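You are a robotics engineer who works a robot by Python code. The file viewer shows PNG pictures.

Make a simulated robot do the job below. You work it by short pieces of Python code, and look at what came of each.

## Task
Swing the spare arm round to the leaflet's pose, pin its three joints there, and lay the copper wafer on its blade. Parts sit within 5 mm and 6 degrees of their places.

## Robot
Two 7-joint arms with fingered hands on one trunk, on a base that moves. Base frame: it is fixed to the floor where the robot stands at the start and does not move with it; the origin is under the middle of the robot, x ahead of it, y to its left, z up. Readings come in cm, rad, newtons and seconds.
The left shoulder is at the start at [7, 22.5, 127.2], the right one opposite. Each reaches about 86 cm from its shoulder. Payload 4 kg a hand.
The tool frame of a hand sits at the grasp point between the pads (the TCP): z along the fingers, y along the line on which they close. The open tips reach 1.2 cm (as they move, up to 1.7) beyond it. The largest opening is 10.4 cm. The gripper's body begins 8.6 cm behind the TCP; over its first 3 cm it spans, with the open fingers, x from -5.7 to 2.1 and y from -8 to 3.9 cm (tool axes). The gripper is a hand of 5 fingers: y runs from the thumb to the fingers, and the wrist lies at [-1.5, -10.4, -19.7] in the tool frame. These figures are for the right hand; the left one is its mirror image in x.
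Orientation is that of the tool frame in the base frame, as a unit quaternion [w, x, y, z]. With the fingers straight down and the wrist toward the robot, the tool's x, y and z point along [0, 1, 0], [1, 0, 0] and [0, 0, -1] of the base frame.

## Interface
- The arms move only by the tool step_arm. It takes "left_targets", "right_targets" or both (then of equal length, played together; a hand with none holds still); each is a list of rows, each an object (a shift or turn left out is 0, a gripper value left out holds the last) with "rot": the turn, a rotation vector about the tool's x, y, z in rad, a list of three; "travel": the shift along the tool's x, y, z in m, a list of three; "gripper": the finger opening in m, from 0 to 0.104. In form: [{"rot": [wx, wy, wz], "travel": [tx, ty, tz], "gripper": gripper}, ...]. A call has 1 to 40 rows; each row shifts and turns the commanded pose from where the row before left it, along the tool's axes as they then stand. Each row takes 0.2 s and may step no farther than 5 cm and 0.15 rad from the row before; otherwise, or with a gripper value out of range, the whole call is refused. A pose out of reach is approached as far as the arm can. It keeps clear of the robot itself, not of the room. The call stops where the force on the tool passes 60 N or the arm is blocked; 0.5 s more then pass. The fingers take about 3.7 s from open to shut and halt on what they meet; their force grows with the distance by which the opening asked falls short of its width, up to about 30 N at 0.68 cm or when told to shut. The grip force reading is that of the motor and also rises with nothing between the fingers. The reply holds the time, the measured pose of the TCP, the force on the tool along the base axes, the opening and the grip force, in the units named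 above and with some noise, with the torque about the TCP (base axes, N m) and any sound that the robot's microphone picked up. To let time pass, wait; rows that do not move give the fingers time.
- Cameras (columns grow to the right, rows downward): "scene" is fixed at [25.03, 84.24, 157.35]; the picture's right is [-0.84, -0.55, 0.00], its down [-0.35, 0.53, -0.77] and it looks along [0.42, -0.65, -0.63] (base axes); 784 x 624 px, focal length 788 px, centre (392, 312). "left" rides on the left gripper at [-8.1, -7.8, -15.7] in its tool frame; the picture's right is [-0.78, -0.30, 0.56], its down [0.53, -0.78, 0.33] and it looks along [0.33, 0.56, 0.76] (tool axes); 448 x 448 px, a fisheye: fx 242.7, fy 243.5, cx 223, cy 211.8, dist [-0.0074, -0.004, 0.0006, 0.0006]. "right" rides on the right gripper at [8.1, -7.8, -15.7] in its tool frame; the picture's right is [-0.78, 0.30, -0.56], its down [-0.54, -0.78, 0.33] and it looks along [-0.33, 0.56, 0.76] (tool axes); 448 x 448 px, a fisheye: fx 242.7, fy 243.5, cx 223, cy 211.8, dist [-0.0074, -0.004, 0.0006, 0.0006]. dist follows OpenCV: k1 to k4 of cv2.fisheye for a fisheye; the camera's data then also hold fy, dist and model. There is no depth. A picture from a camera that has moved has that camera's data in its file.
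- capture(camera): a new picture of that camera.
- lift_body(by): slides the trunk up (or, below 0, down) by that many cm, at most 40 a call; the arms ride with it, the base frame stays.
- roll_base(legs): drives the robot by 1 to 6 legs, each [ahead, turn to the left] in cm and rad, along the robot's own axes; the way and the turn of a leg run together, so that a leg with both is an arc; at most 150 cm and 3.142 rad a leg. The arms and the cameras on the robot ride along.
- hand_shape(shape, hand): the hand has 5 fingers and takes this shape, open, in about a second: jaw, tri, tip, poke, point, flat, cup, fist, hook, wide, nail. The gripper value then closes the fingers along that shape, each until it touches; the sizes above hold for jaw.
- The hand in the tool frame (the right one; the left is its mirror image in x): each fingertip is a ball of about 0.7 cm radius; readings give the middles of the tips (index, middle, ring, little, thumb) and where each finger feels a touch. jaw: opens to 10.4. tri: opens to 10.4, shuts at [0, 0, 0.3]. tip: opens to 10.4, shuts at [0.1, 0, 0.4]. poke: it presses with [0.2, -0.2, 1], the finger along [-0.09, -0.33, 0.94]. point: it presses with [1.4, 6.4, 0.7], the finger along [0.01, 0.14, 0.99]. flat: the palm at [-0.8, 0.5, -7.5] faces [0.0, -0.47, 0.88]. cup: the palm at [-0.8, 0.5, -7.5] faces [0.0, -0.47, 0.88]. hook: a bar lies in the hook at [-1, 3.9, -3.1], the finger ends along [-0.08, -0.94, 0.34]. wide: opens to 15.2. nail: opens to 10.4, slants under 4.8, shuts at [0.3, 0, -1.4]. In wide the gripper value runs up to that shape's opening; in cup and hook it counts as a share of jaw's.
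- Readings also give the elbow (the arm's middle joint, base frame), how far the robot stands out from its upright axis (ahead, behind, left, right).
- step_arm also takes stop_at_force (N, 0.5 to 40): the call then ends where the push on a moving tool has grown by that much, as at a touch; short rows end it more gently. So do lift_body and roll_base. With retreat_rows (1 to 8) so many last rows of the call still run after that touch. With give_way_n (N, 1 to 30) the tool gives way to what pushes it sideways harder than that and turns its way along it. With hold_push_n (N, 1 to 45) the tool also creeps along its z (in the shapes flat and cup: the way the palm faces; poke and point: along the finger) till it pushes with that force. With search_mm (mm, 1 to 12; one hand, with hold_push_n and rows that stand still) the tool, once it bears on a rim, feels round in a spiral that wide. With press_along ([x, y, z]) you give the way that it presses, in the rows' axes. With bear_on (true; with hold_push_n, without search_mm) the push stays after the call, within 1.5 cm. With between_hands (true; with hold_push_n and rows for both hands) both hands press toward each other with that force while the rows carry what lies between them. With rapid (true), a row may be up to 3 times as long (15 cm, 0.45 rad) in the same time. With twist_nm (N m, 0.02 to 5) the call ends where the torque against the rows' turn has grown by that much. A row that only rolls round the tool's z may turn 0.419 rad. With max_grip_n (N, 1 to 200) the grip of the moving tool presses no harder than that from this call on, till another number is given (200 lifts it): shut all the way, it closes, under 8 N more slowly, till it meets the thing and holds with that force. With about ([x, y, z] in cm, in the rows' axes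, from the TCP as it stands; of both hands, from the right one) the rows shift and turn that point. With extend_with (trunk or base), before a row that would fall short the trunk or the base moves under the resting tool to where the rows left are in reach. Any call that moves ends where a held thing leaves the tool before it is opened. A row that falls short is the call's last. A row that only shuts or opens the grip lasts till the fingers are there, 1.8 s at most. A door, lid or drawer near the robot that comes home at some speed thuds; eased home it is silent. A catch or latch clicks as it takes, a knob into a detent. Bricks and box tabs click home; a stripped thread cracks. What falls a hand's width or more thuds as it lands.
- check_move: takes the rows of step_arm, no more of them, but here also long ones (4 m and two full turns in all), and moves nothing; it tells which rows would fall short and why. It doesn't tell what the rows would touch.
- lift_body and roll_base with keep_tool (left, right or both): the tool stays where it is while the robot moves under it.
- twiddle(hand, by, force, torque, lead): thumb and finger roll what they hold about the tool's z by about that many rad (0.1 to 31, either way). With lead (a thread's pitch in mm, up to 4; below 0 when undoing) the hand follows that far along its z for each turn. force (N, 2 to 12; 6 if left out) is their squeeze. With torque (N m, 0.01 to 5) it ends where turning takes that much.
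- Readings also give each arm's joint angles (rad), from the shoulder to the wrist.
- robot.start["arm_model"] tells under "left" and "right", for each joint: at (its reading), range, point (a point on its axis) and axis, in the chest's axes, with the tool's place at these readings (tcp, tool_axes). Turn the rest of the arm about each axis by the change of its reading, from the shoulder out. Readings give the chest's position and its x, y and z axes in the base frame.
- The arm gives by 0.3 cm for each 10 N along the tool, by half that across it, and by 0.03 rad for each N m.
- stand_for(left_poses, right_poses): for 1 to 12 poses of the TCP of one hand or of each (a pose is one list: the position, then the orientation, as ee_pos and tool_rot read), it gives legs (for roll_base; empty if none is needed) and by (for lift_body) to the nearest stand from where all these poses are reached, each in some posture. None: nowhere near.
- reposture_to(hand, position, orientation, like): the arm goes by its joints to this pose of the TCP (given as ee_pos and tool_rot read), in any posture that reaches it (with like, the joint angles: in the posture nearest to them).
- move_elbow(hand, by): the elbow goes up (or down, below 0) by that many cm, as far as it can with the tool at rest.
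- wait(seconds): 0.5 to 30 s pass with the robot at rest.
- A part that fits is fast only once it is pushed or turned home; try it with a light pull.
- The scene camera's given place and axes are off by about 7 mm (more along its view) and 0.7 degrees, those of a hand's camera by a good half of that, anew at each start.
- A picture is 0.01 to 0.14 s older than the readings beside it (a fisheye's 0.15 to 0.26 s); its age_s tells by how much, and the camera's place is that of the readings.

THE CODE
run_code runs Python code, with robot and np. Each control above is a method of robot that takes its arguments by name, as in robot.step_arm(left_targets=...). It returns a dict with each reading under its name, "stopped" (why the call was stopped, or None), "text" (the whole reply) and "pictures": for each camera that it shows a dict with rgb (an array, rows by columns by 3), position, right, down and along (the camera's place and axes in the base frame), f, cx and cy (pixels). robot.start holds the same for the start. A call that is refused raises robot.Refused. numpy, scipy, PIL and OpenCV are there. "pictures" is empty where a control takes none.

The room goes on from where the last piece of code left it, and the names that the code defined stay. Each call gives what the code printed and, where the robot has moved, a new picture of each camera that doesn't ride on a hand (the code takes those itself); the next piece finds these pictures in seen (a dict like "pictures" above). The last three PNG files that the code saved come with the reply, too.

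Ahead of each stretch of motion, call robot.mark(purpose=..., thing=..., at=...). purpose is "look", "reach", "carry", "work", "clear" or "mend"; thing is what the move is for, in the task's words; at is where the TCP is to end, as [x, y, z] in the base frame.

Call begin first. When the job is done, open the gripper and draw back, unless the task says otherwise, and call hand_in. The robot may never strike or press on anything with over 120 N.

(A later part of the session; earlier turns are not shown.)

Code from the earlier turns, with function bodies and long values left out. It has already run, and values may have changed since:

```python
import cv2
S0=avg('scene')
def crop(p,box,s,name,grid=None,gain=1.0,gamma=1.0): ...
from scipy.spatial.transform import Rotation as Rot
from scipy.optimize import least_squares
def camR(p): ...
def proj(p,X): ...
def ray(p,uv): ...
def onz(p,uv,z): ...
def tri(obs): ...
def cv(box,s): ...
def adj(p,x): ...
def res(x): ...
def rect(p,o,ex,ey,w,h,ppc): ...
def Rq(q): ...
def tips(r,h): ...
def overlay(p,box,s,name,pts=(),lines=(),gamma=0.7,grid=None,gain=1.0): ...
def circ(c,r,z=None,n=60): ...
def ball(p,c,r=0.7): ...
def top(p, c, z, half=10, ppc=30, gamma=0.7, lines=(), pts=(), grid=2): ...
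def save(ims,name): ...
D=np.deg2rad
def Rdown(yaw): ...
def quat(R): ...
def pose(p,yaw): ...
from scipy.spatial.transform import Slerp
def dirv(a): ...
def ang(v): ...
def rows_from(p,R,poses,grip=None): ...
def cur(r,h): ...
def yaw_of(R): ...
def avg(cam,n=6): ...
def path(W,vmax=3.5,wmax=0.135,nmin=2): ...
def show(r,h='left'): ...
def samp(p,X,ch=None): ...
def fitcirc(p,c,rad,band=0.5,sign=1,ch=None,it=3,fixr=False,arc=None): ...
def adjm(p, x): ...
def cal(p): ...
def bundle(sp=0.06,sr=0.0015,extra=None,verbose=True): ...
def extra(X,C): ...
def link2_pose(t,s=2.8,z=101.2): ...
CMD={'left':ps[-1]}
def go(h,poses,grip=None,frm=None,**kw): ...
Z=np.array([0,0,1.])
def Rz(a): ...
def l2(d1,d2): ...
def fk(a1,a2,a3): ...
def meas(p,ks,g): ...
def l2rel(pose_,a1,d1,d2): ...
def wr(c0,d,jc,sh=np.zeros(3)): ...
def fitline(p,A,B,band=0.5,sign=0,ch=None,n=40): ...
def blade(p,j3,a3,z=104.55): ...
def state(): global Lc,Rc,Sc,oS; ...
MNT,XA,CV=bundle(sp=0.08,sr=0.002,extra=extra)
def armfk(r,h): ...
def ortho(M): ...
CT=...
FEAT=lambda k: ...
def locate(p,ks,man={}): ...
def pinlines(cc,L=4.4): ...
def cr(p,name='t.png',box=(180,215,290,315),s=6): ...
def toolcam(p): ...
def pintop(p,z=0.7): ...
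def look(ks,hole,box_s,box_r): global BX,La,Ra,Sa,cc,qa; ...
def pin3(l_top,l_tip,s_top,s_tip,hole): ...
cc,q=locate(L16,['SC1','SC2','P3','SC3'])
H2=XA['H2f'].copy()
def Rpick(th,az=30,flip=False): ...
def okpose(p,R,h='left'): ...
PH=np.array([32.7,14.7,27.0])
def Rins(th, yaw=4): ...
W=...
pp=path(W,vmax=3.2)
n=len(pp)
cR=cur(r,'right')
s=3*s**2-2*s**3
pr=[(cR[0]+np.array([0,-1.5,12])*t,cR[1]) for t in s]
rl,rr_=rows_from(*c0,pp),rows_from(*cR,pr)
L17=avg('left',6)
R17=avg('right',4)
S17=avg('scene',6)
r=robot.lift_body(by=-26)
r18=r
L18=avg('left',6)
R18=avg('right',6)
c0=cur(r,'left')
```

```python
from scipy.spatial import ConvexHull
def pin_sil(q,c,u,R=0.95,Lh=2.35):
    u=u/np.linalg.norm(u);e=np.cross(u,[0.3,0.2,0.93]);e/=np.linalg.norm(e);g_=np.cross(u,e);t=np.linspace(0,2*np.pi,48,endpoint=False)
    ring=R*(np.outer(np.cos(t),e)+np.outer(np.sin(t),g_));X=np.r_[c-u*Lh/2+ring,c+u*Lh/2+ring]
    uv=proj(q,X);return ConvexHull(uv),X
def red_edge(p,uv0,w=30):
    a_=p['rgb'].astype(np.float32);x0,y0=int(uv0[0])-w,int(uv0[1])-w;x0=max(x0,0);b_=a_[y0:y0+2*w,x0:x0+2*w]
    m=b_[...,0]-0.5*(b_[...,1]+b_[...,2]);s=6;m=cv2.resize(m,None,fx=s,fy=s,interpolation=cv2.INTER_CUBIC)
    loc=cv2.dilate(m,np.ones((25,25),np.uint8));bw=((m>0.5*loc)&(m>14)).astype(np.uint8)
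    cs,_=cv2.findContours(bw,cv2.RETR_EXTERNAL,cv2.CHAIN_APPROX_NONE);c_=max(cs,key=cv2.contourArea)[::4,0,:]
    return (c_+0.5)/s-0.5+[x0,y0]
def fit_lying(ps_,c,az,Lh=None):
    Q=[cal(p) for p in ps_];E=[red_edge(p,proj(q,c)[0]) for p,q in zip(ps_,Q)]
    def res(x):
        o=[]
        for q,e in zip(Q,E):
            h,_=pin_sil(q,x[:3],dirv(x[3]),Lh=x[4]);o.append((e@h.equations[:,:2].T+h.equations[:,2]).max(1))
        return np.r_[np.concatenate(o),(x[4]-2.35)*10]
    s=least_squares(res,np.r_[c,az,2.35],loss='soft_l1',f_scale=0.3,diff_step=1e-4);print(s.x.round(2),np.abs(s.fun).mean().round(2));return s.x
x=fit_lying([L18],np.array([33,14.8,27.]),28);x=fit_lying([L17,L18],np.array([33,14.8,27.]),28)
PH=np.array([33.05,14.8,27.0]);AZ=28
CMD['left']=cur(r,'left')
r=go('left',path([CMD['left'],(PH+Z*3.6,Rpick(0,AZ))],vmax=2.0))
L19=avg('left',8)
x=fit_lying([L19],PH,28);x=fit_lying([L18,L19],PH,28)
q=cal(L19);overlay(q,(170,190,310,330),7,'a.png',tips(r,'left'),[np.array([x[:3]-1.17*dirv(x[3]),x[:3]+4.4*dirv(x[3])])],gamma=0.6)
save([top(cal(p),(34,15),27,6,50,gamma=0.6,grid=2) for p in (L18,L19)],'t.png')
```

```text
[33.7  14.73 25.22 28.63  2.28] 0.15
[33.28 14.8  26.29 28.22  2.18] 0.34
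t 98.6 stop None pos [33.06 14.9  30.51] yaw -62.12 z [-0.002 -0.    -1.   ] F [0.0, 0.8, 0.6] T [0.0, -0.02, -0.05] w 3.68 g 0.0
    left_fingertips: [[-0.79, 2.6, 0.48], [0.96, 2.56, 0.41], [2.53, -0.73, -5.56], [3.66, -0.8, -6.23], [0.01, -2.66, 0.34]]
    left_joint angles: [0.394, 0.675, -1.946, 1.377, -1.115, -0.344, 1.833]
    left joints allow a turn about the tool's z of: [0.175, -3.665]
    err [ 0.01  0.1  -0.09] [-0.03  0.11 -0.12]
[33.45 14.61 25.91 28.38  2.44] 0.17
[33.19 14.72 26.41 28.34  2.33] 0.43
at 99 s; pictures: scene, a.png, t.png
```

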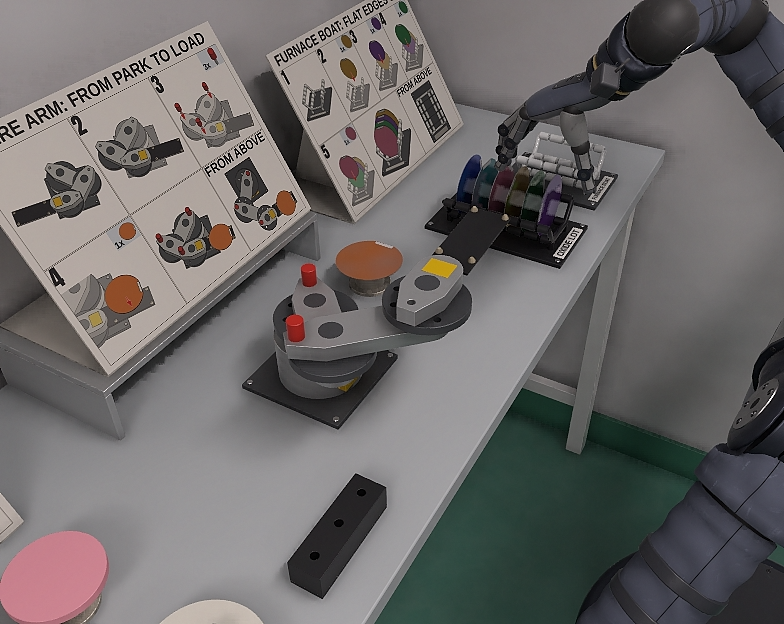

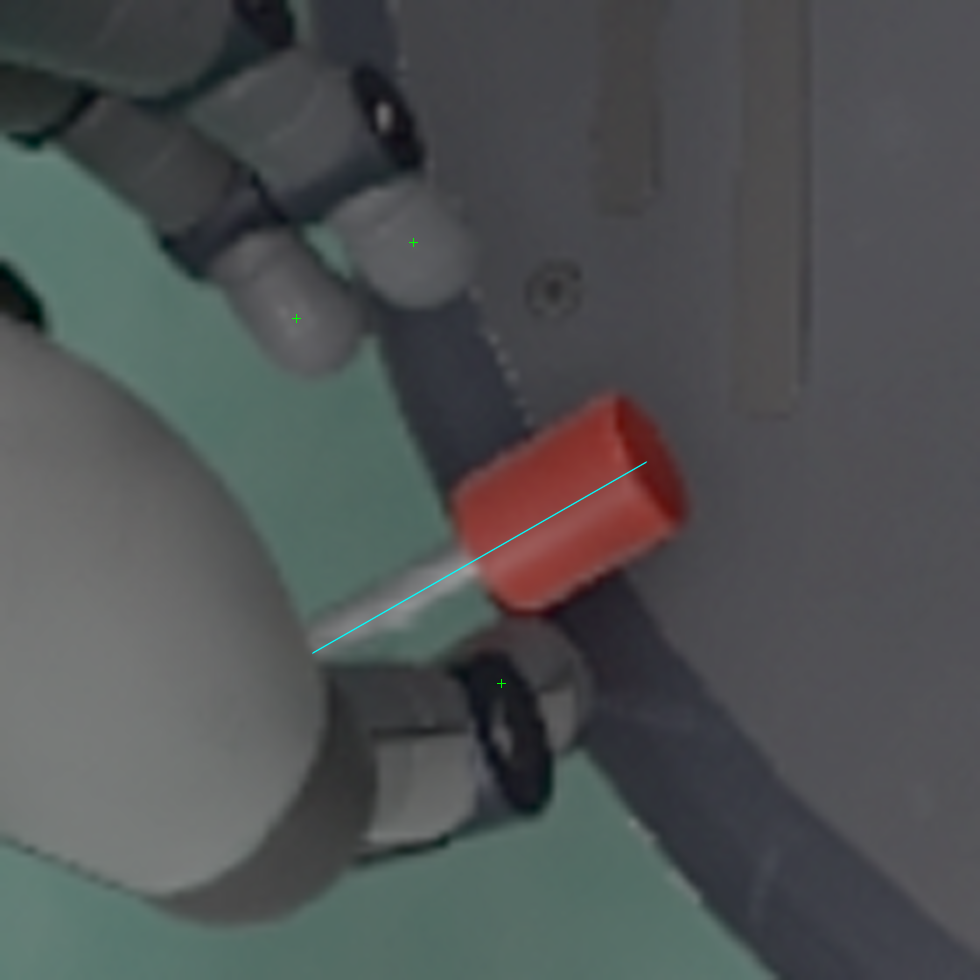

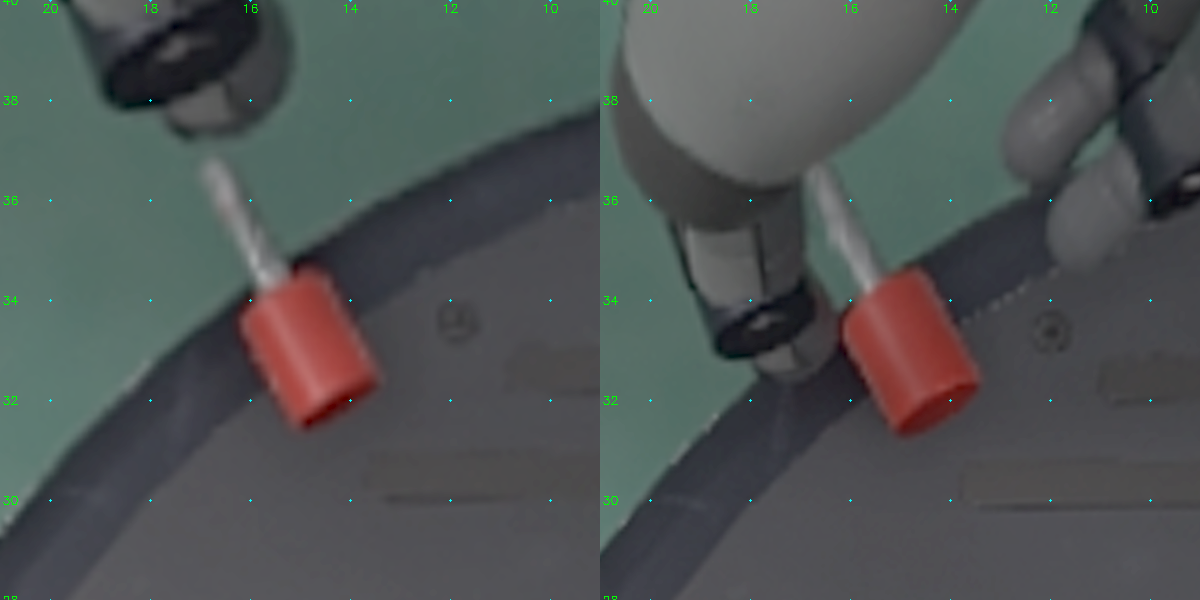

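```python
def fit_z(p,c,az,z=26.93):
    q=cal(p);e=red_edge(p,proj(q,c)[0])
    def res(x):
        h,_=pin_sil(q,np.r_[x[:2],z],dirv(x[2]),R=x[3],Lh=x[4]);return (e@h.equations[:,:2].T+h.equations[:,2]).max(1)
    s=least_squares(res,np.r_[c[:2],az,0.93,2.35],loss='soft_l1',f_scale=0.3,diff_step=1e-4);print(s.x.round(2),np.abs(s.fun).mean().round(2));return s.x
def camtcp(p):
    t,Rc_=CT[p['cam']];Rt=camR(p)@Rc_.T;return p['position']-Rt@t,Rt
fit_z(L18,PH,28);x=fit_z(L19,PH,28);print(camtcp(L19)[0].round(2),camtcp(L18)[0].round(2),r18['left_ee_pos'])
c0=CMD['left']
for dz in (2.5,2.6,2.7,2.8,2.9,3.0,3.2,3.6):
    t=robot.check_move(left_targets=rows_from(*c0,[(c0[0]-Z*dz,c0[1])]))['text'];print(dz,t[:110].replace('\n',' '),t.split('(base frame):')[1])
```

```text
[33.06 14.87 28.63  0.9   2.14] 0.14
[32.9  14.79 28.41  0.9   2.32] 0.16
[33.   14.86 30.48] [32.39 14.43 41.2 ] [32.38, 14.32, 41.19]
2.5 every row is in reach left fingertips at the last pose, as now bent (base frame): [[33.5, 12.2, 27.5], [35.0,   [[33.5, 12.2, 27.5], [35.0, 13.0, 27.5], [34.9, 16.6, 33.4], [35.9, 17.2, 34.1], [31.8, 17.2, 27.6]]
2.6 every row is in reach left fingertips at the last pose, as now bent (base frame): [[33.5, 12.2, 27.4], [35.0,   [[33.5, 12.2, 27.4], [35.0, 13.0, 27.4], [34.9, 16.6, 33.3], [35.9, 17.2, 34.0], [31.8, 17.2, 27.5]]
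2.7 every row is in reach left fingertips at the last pose, as now bent (base frame): [[33.5, 12.2, 27.3], [35.0,   [[33.5, 12.2, 27.3], [35.0, 13.0, 27.3], [34.9, 16.6, 33.2], [35.9, 17.2, 33.9], [31.8, 17.2, 27.4]]
2.8 every row is in reach left fingertips at the last pose, as now bent (base frame): [[33.5, 12.2, 27.2], [35.0,   [[33.5, 12.2, 27.2], [35.0, 13.0, 27.2], [34.9, 16.6, 33.1], [35.9, 17.2, 33.8], [31.8, 17.2, 27.3]]
2.9 every row is in reach left fingertips at the last pose, as now bent (base frame): [[33.5, 12.2, 27.1], [35.0,   [[33.5, 12.2, 27.1], [35.0, 13.0, 27.1], [34.9, 16.6, 33.0], [35.9, 17.2, 33.7], [31.8, 17.2, 27.2]]
3.0 every row is in reach left fingertips at the last pose, as now bent (base frame): [[33.5, 12.2, 27.0], [35.0,   [[33.5, 12.2, 27.0], [35.0, 13.0, 27.0], [34.9, 16.6, 32.9], [35.9, 17.2, 33.6], [31.8, 17.2, 27.1]]
3.2 left hand would fall short: row 1 (row 1: the arm would meet the robot's body; short by 0.4 cm and 0.0 rad; no  [[33.5, 12.2, 26.8], [35.0, 13.0, 26.8], [34.9, 16.6, 32.7], [35.9, 17.2, 33.4], [31.8, 17.2, 26.9]]
3.6 left hand would fall short: row 1 (row 1: the arm would meet the robot's body; short by 0.9 cm and 0.0 rad; no  [[33.5, 12.2, 26.4], [35.0, 13.0, 26.4], [34.9, 16.6, 32.3], [35.9, 17.2, 33.0], [31.8, 17.2, 26.5]]
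at 99 s; pictures: scene
```

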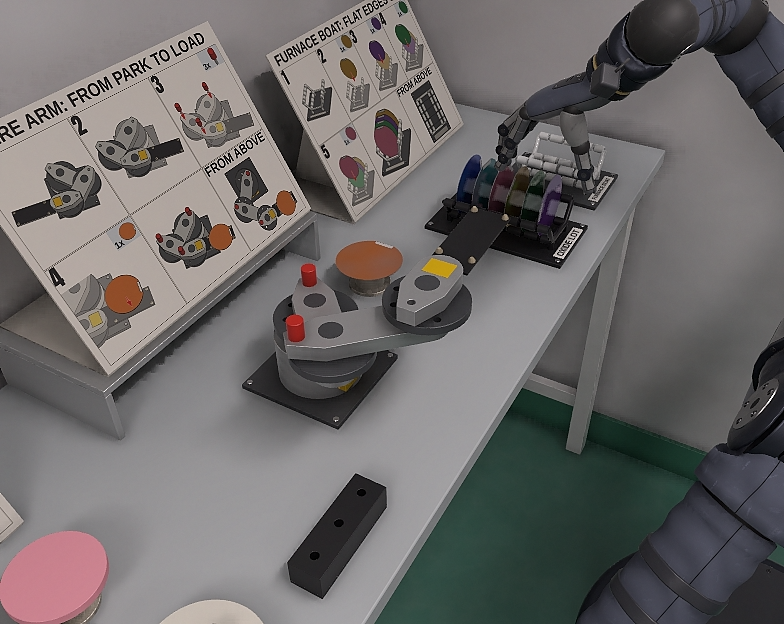

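```python
c0=CMD['left'];d=np.array([-0.11,-0.07,0])
r=go('left',[(c0[0]+d*min(1,dz/1.5)-Z*dz,Rz(0.4)@c0[1]) for dz in (0.8,1.7,2.4,2.8,2.95)],grip=3.0,stop_at_force=3)
L20=avg('left',8);x=fit_z(L20,PH,28);tc=camtcp(L20);print(tc[0].round(2),'pin in tool',(tc[1].T@(np.r_[x[:2],26.93]-tc[0])).round(2))
q=cal(L20);T=tc[0]+np.array(r['left_fingertips'])@tc[1].T
overlay(q,(170,190,310,330),7,'a.png',T,[np.array([t,t-tc[1][:,1]*1.2*np.sign((t-tc[0])@tc[1][:,1])]) for t in T[[0,1,4]]],gamma=0.6);
```

```text
t 100.2 stop None pos [32.97 14.8  27.54] yaw -61.62 z [ 0.  0. -1.] F [-0.3, 0.1, 0.2] T [0.03, -0.02, -0.02] w 3.02 g 0.0
    left_fingertips: [[-0.82, 2.14, 0.38], [0.92, 2.33, 0.39], [2.53, -0.73, -5.56], [3.66, -0.8, -6.23], [0.01, -2.33, 0.31]]
    left_joint angles: [0.325, 0.611, -1.881, 1.223, -1.333, -0.309, 2.032]
    left joints allow a turn about the tool's z of: [0.698, -3.665]
    err [ 0.03  0.07 -0.11] [ 0.    0.   -0.02]
[32.92 14.76 27.27  0.91  2.31] 0.17
[32.93 14.86 27.72] pin in tool [-0.06  0.08  0.79]
at 100 s; pictures: scene, a.png
```

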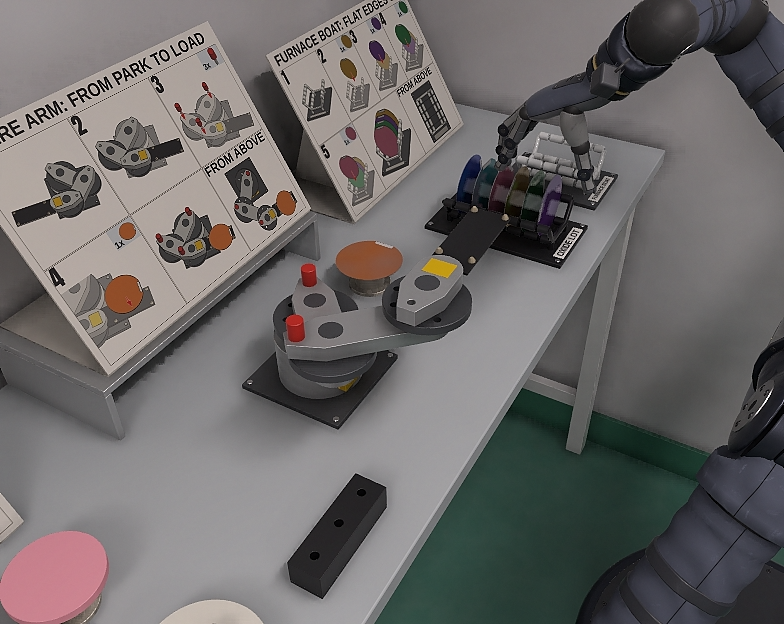

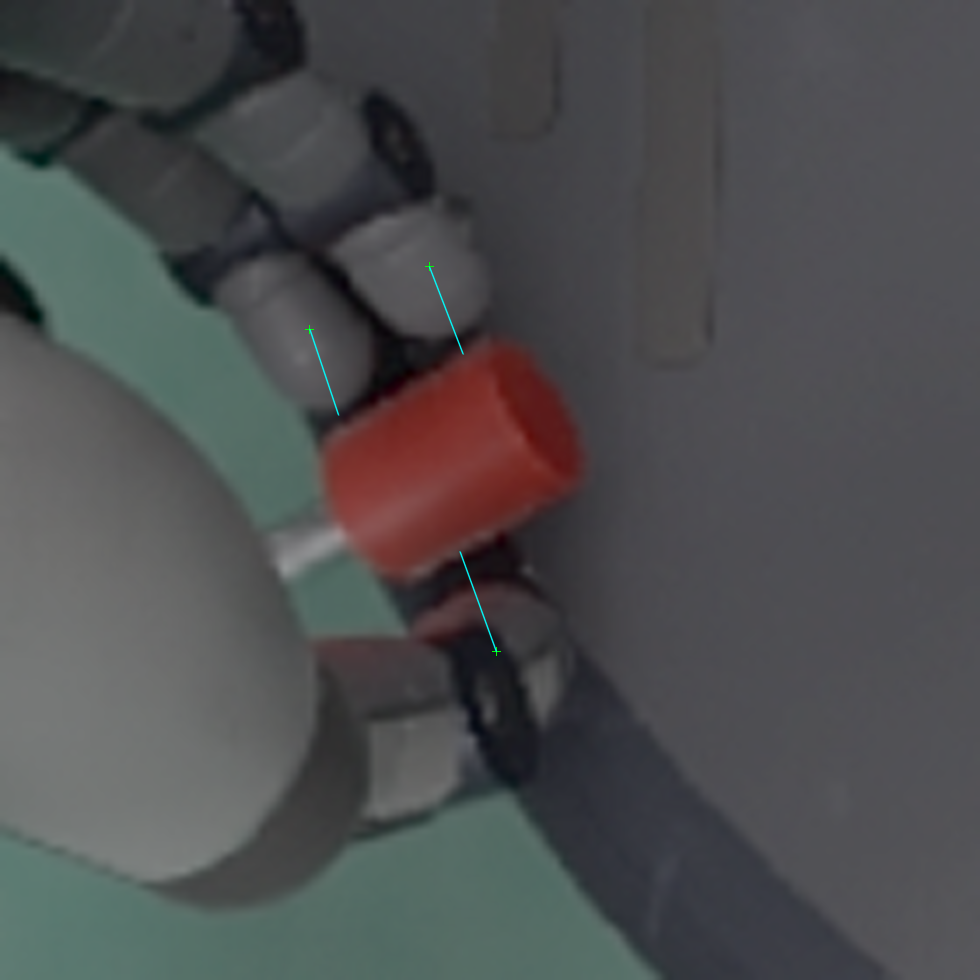

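```python
r=go('left',[CMD['left']],grip=0.0,max_grip_n=5)
L21=avg('left',8)
crop(L21,(170,190,310,330),7,'a.png',gamma=0.6);
```

```text
t 101.7 stop None pos [32.97 14.81 27.57] yaw -61.62 z [ 0.002  0.    -1.   ] F [1.2, -0.1, 1.2] T [0.0, -0.02, 0.0] w 1.33 g 5.0
    left_mean force: [0.21, -0.14, 0.63]
    left_fingertips: [[-0.81, 1.37, 0.43], [0.88, 1.24, 0.41], [2.5, -0.7, -6.0], [3.6, -0.77, -6.54], [-0.02, -1.63, 0.34]]
    left_touch: [[-0.87, 0.8, 0.59], [0.79, 0.8, 0.65], -, -, [-0.06, -0.98, 0.52]]
    left_joint angles: [0.325, 0.611, -1.881, 1.225, -1.332, -0.309, 2.03]
    right_mean force: [0.12, 0.21, -0.04]
    left joints allow a turn about the tool's z of: [0.698, -3.665]
    err [ 0.03  0.08 -0.08] [ 0.03 -0.11 -0.02]
at 102 s; pictures: scene, a.png
```

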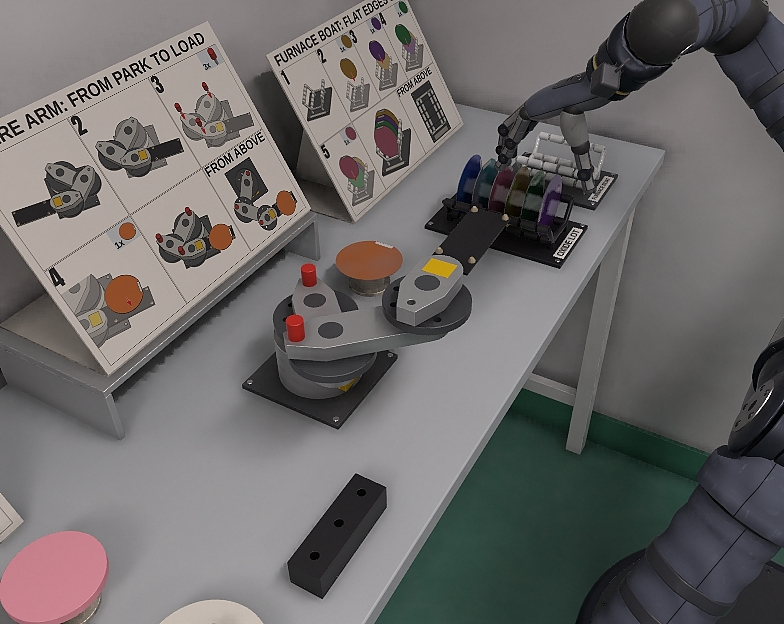

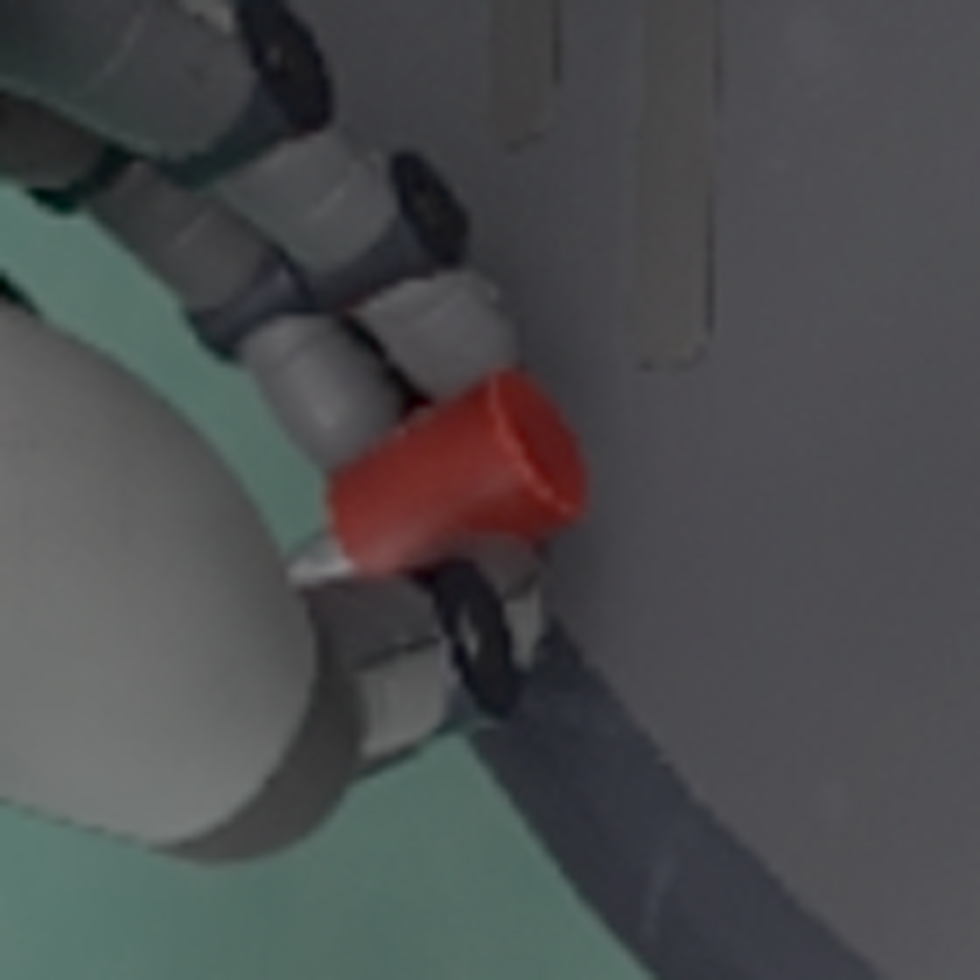

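```python
c0=CMD['left']
r=go('left',[(c0[0]+Z*dz,c0[1]) for dz in (0.2,0.5,0.7)])
La=avg('left',6)
r=robot.wait(seconds=2);show(r)
Lb=avg('left',6)
def redc(p):
    a_=p['rgb'].astype(float)[220:300,190:290];m=(a_[...,0]-0.5*(a_[...,1]+a_[...,2]))/(a_.sum(2)+30);m=np.clip((m-0.1)/0.1,0,1)
    yy,xx=np.mgrid[220:300,190:290];return round((m*xx).sum()/m.sum(),2),round((m*yy).sum()/m.sum(),2),round(m.sum())
print([redc(p) for p in (L21,La,Lb)])
save([cr(p) for p in (L21,La,Lb)],'t.png')
```

```text
t 102.8 stop None pos [32.88 14.8  28.26] yaw -61.62 z [ 0.002  0.    -1.   ] F [-0.1, 0.0, -0.3] T [0.01, -0.01, 0.01] w 1.33 g 5.3
    left_fingertips: [[-0.81, 1.37, 0.43], [0.88, 1.24, 0.41], [2.47, -0.59, -6.31], [3.7, -0.63, -6.85], [-0.02, -1.63, 0.34]]
    left_touch: [[-0.8, 0.87, 0.61], [0.77, 0.79, 0.55], -, -, [0.08, -0.98, 0.44]]
    left_joint angles: [0.332, 0.627, -1.883, 1.26, -1.274, -0.312, 1.969]
    left joints allow a turn about the tool's z of: [0.698, -3.665]
    err [-0.06  0.07 -0.09] [ 0.03 -0.11 -0.02]
t 104.8 stop None pos [32.89 14.77 28.27] yaw -61.62 z [ 0.002  0.    -1.   ] F [-1.3, 0.7, -1.0] T [0.03, -0.03, -0.01] w 1.34 g 5.0
    left_mean force: [0.04, -0.04, 0.04]
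    left_fingertips: [[-0.81, 1.37, 0.43], [0.9, 1.21, 0.41], [2.53, -0.5, -6.4], [3.7, -0.63, -6.85], [-0.02, -1.63, 0.34]]
    left_touch: [[-0.83, 0.75, 0.55], [0.86, 0.7, 0.62], -, -, [-0.02, -1.1, 0.55]]
    left_joint angles: [0.332, 0.627, -1.883, 1.26, -1.274, -0.312, 1.97]
    right_mean force: [-0.01, -0.06, -0.04]
[(np.float64(235.41), np.float64(257.89), 754), (np.float64(235.79), np.float64(258.0), 750), (np.float64(235.77), np.float64(258.05), 749)]
at 105 s; pictures: scene, t.png
```

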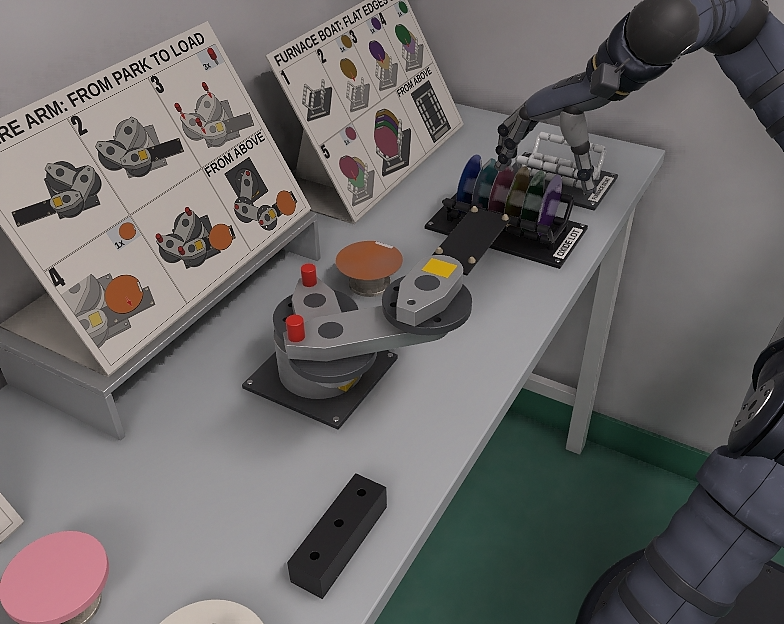

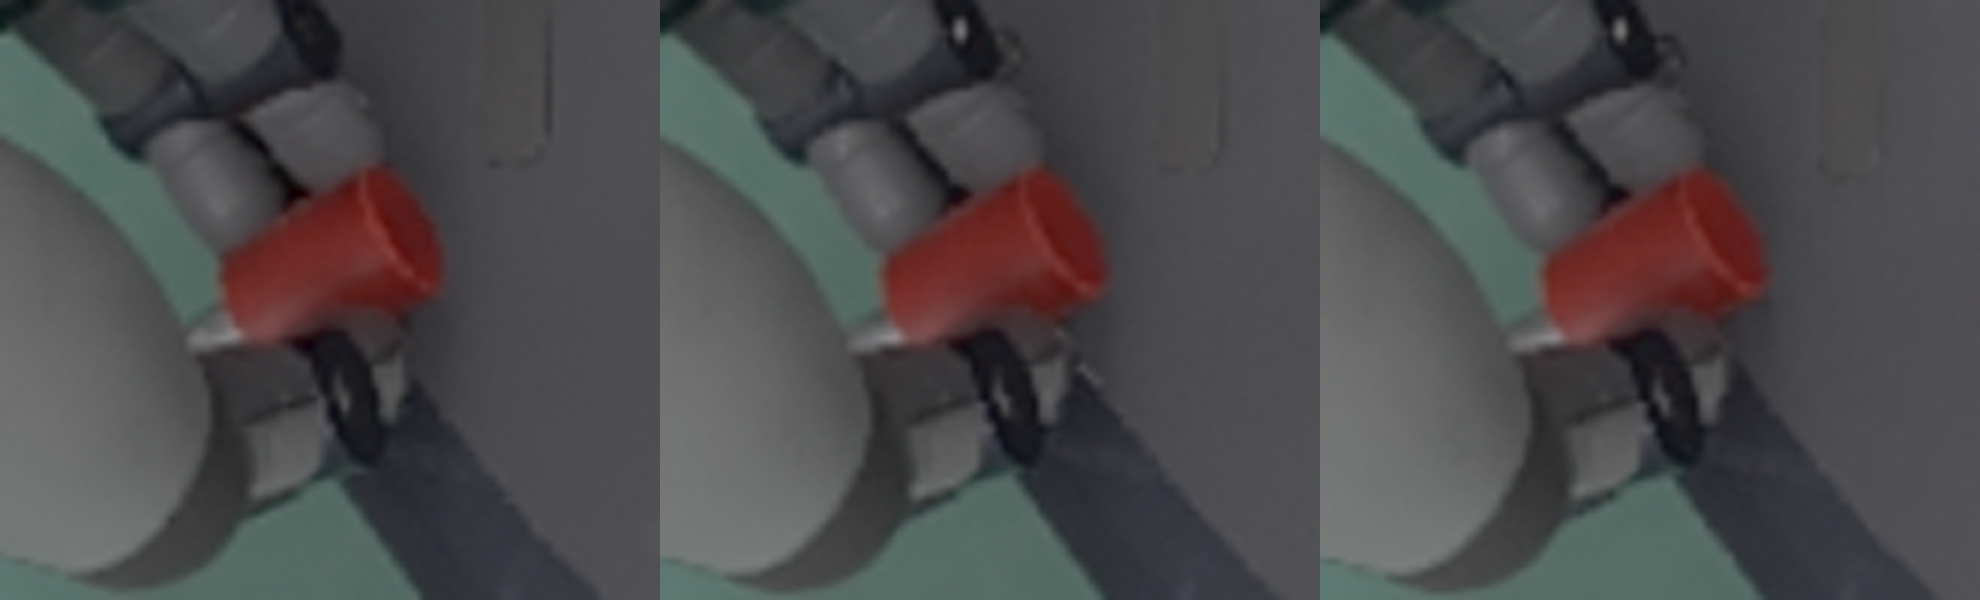

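```python
H3=XA['H3f'].copy()
robot.mark(purpose='mend',thing='pin',at=[float(H3[0]),float(H3[1])+0.8,111.6])
r=robot.lift_body(by=26);show(r)
La=avg('left',4);print(redc(La))
c0=cur(r,'left');CMD['left']=c0
PINC=np.array([-0.05,-0.15,0.85])
for yw in (10,25,40,55):
    Ri=Rins(0,yw);pe=H3+Z*(1.6+4.35)-Ri@PINC
    sl=Slerp([0,1],Rot.from_matrix([c0[1],Ri]))
    W=[c0,(np.array([36,30,80.]),sl(0.45).as_matrix()),(np.array([44,39,104.]),sl(0.92).as_matrix()),(np.array([54,35,112.]),Ri),(pe,Ri)]
    pp=path(W,vmax=2.4,wmax=0.1);print(yw,len(pp),robot.check_move(left_targets=rows_from(*c0,pp))['text'].split('left fingertips')[0])
```

```text
t 108.5 stop None pos [32.89 14.9  54.27] yaw -61.62 z [ 0.002  0.    -1.   ] F [-0.3, -0.1, 0.1] T [0.02, 0.0, 0.02] w 1.21 g 4.8
    left_fingertips: [[-0.83, 1.22, 0.36], [0.9, 1.21, 0.41], [2.53, -0.5, -6.4], [3.7, -0.63, -6.85], [0.15, -1.72, 0.3]]
    left_touch: [[-0.94, 0.7, 0.6], [0.92, 0.71, 0.57], -, -, [0.11, -1.09, 0.56]]
    left_joint angles: [0.347, 0.625, -1.909, 1.262, -1.265, -0.325, 1.977]
(np.float64(235.26), np.float64(259.33), 708)
10 35 every row is in reach

25 35 every row is in reach

40 35 every row is in reach

55 35 every row is in reach
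at 108 s; pictures: scene
```

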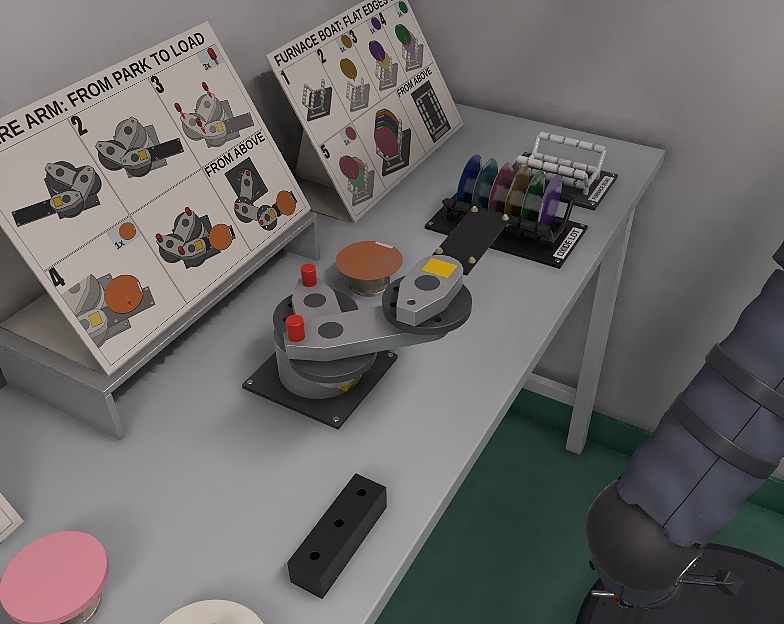

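```python
La=avg('left',6);print(redc(La))
save([cr(p) for p in (Lb,La)],'t.png')
```

```text
(np.float64(235.27), np.float64(259.33), 708)
at 108 s; pictures: t.png
```

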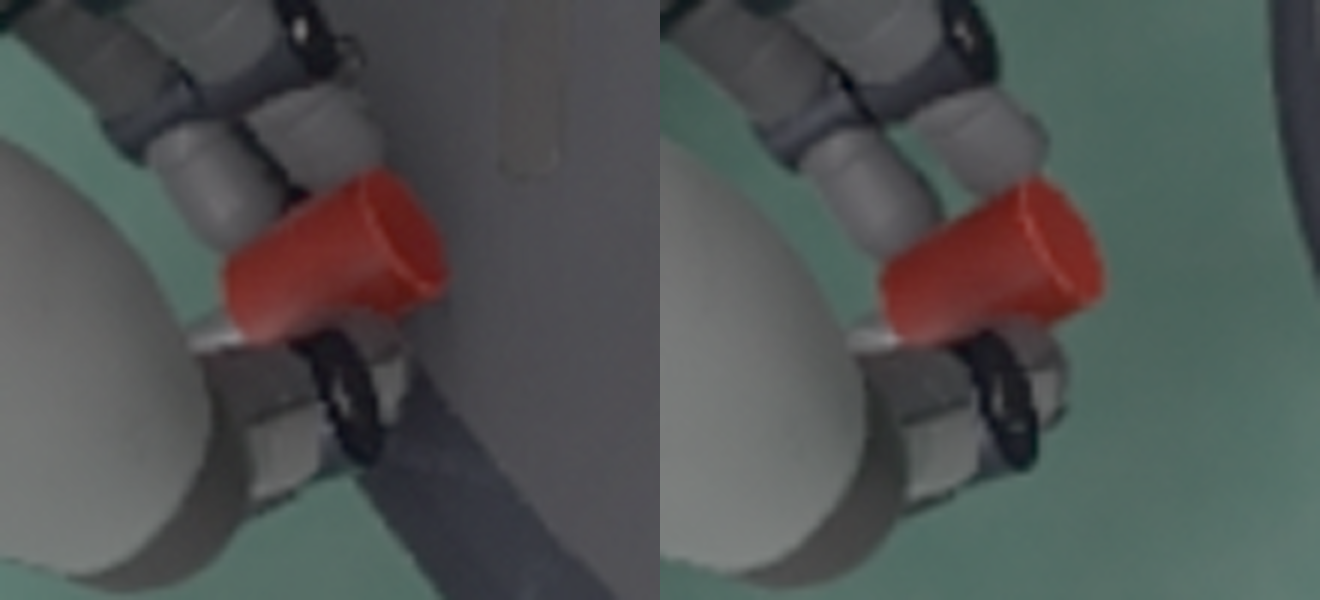

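```python
PINC=np.array([-0.05,-0.25,0.85])
Ri=Rins(0,40);pe=H3+Z*(1.6+4.35)-Ri@PINC
sl=Slerp([0,1],Rot.from_matrix([c0[1],Ri]))
W=[c0,(np.array([36,30,80.]),sl(0.45).as_matrix()),(np.array([44,39,104.]),sl(0.92).as_matrix()),(np.array([54,35,112.5]),Ri),(pe,Ri)]
pp=path(W,vmax=2.4,wmax=0.1)
r=go('left',pp);print(r['left_elbow'])
La=avg('left',6);Ra=avg('right',6);Sa=avg('scene',6);print(redc(La))
crop(La,(0,0,448,448),2.5,'a.png',gamma=0.7);crop(Ra,(0,130,100,250),9,'b.png',gamma=0.6);crop(Sa,(330,210,500,380),6,'t.png',gamma=0.6);
```

```text
t 118.3 stop None pos [ 59.92  30.41 111.44] yaw 39.62 z [ 0.638 -0.77   0.001] F [0.8, 0.1, -0.6] T [0.03, -0.01, 0.0] w 1.3 g 4.4
    left_fingertips: [[-0.83, 1.22, 0.36], [0.9, 1.21, 0.41], [2.53, -0.5, -6.4], [3.7, -0.63, -6.85], [-0.11, -1.66, 0.37]]
    left_touch: [[-0.95, 0.65, 0.61], [0.9, 0.67, 0.61], -, -, [0.02, -1.11, 0.52]]
    left_joint angles: [-0.293, 1.744, -0.553, 2.286, 1.92, 0.941, 0.976]
    left joints allow a turn about the tool's z of: [6.283, -3.142]
    err [ 0.37 -0.1  -0.2 ] [-0.15  0.07 -0.38]
[23.67, 54.99, 131.35]
(np.float64(233.05), np.float64(257.5), 822)
at 118 s; pictures: scene, a.png, b.png, t.png
```

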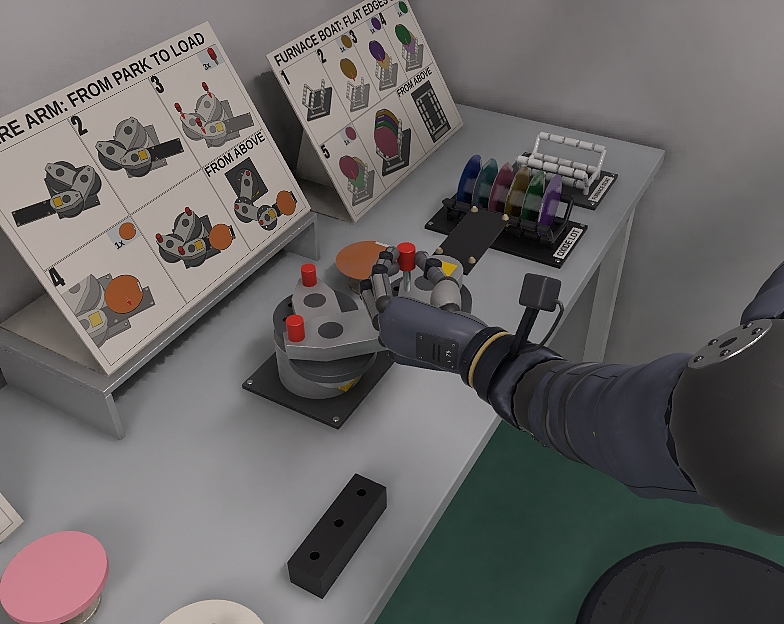

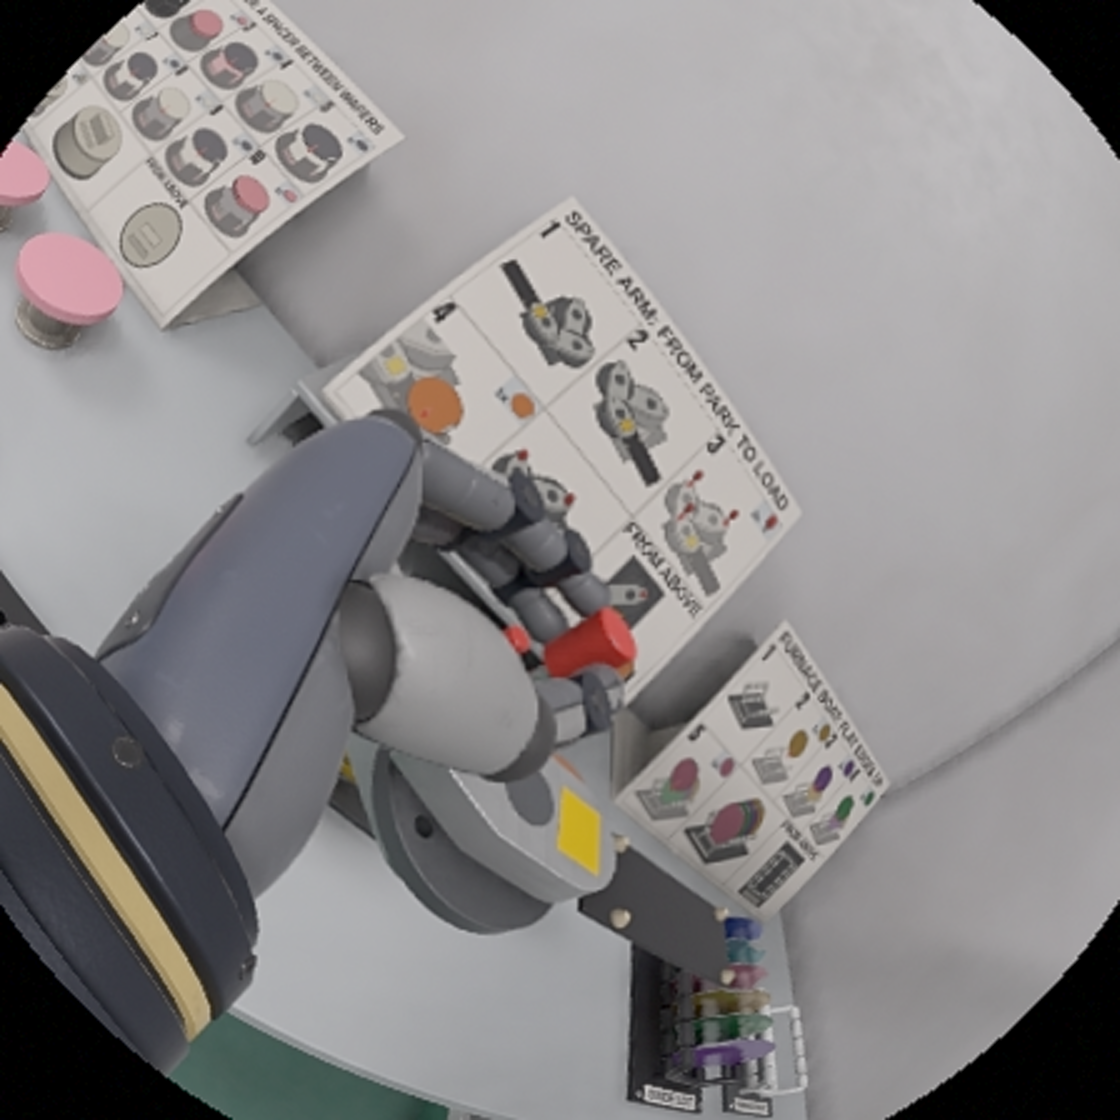

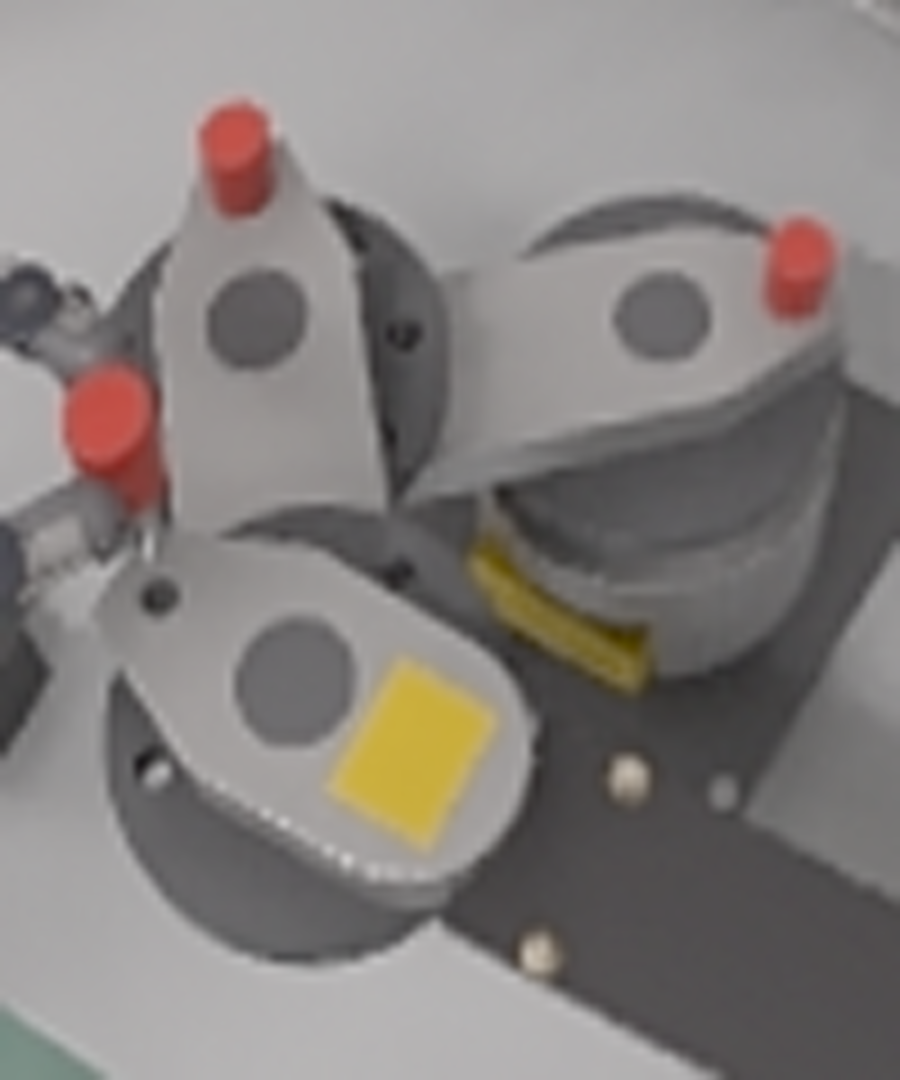

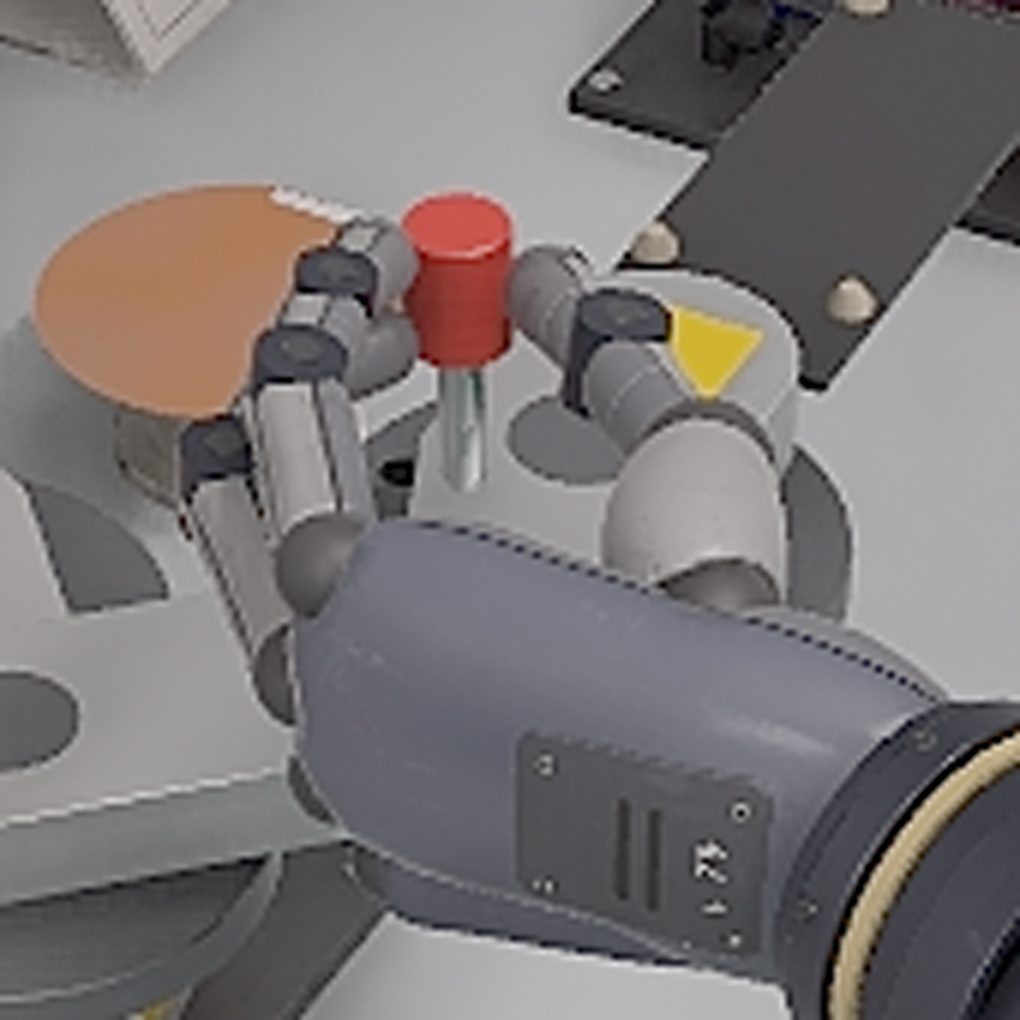

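```python
ZL=[XA['J1'][2],XA['J2'][2],XA['J3'][2]]
o17=meas(S17,['J1','J2','J3','H3'],(138.7,229,275.5));print(XA['J2f'],XA['J3f'],XA['H3f']);blade(S17,o17['J3'],275.5)
def look3():
    global Ra,Sa,qr,BX
    Ra=avg('right',8);Sa=avg('scene',6)
    _,qr=locate(Ra,['J1','J2f','J3f'])
    vert=[np.array([H3,H3+Z*7.5]),circ(H3,.45)]
    BX=[(370,235,450,315),(0,164,40,204)]
    save([[overlay(cal(Sa),BX[0],8,'t.png',[],vert),overlay(qr,BX[1],16,'t.png',[],vert)],[crop(Sa,BX[0],8,'t.png',gamma=.7),crop(Ra,BX[1],16,'t.png',gamma=.7)]],'t.png')
    for q in (cal(Sa),qr): print(fitcirc(q,H3+Z*(cur(r,'left')[0][2]+1.2-H3[2]),0.93,0.5,-1,[1,0,0] if q is qr else [1,-.2,-.2],it=5))
look3()
```

```text
scene J1 [75.83 26.94 97.36] 1.4 0.016
   scene J2 [ 67.57  34.18 101.54] 1.4 0.014
   scene J3 [ 60.32  25.91 105.75] 1.41 0.016
   scene H3 [ 59.92  29.75 105.75] 0.45 0.015
      J1 J2 10.98 138.78
      J2 J3 11.0 228.77
      H3 J3 3.86 275.92
[ 67.57347074  34.19192777 101.54485595] [ 60.31551422  25.90184673 105.74812222] [ 59.90780471  29.69351185 105.73670337]
    scene edge [ 63.73  17.19 104.55] [ 64.53   9.74 104.55] 276.11 0.018
    scene edge [ 58.47  16.69 104.55] [ 59.09   9.21 104.55] 274.75 0.018
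     mid [ 61.81   9.47 104.55] 275.19
   locate [ 0.154  0.008  0.017  0.    -0.001 -0.   ] res [-0.   0.1  0.  -0.1  0.  -0.1] tcp [ 58.     1.59 134.3 ] yaw -0.02 [-0.001  0.001 -1.   ]
(array([ 60.45050499,  29.91715176, 112.64      ]), np.float64(0.9077177230020077), np.float64(0.024795876982041443))
(array([ 60.44585337,  29.90246528, 112.64      ]), np.float64(0.9287223563543998), np.float64(0.02341377215291851))
at 118 s; pictures: t.png
```

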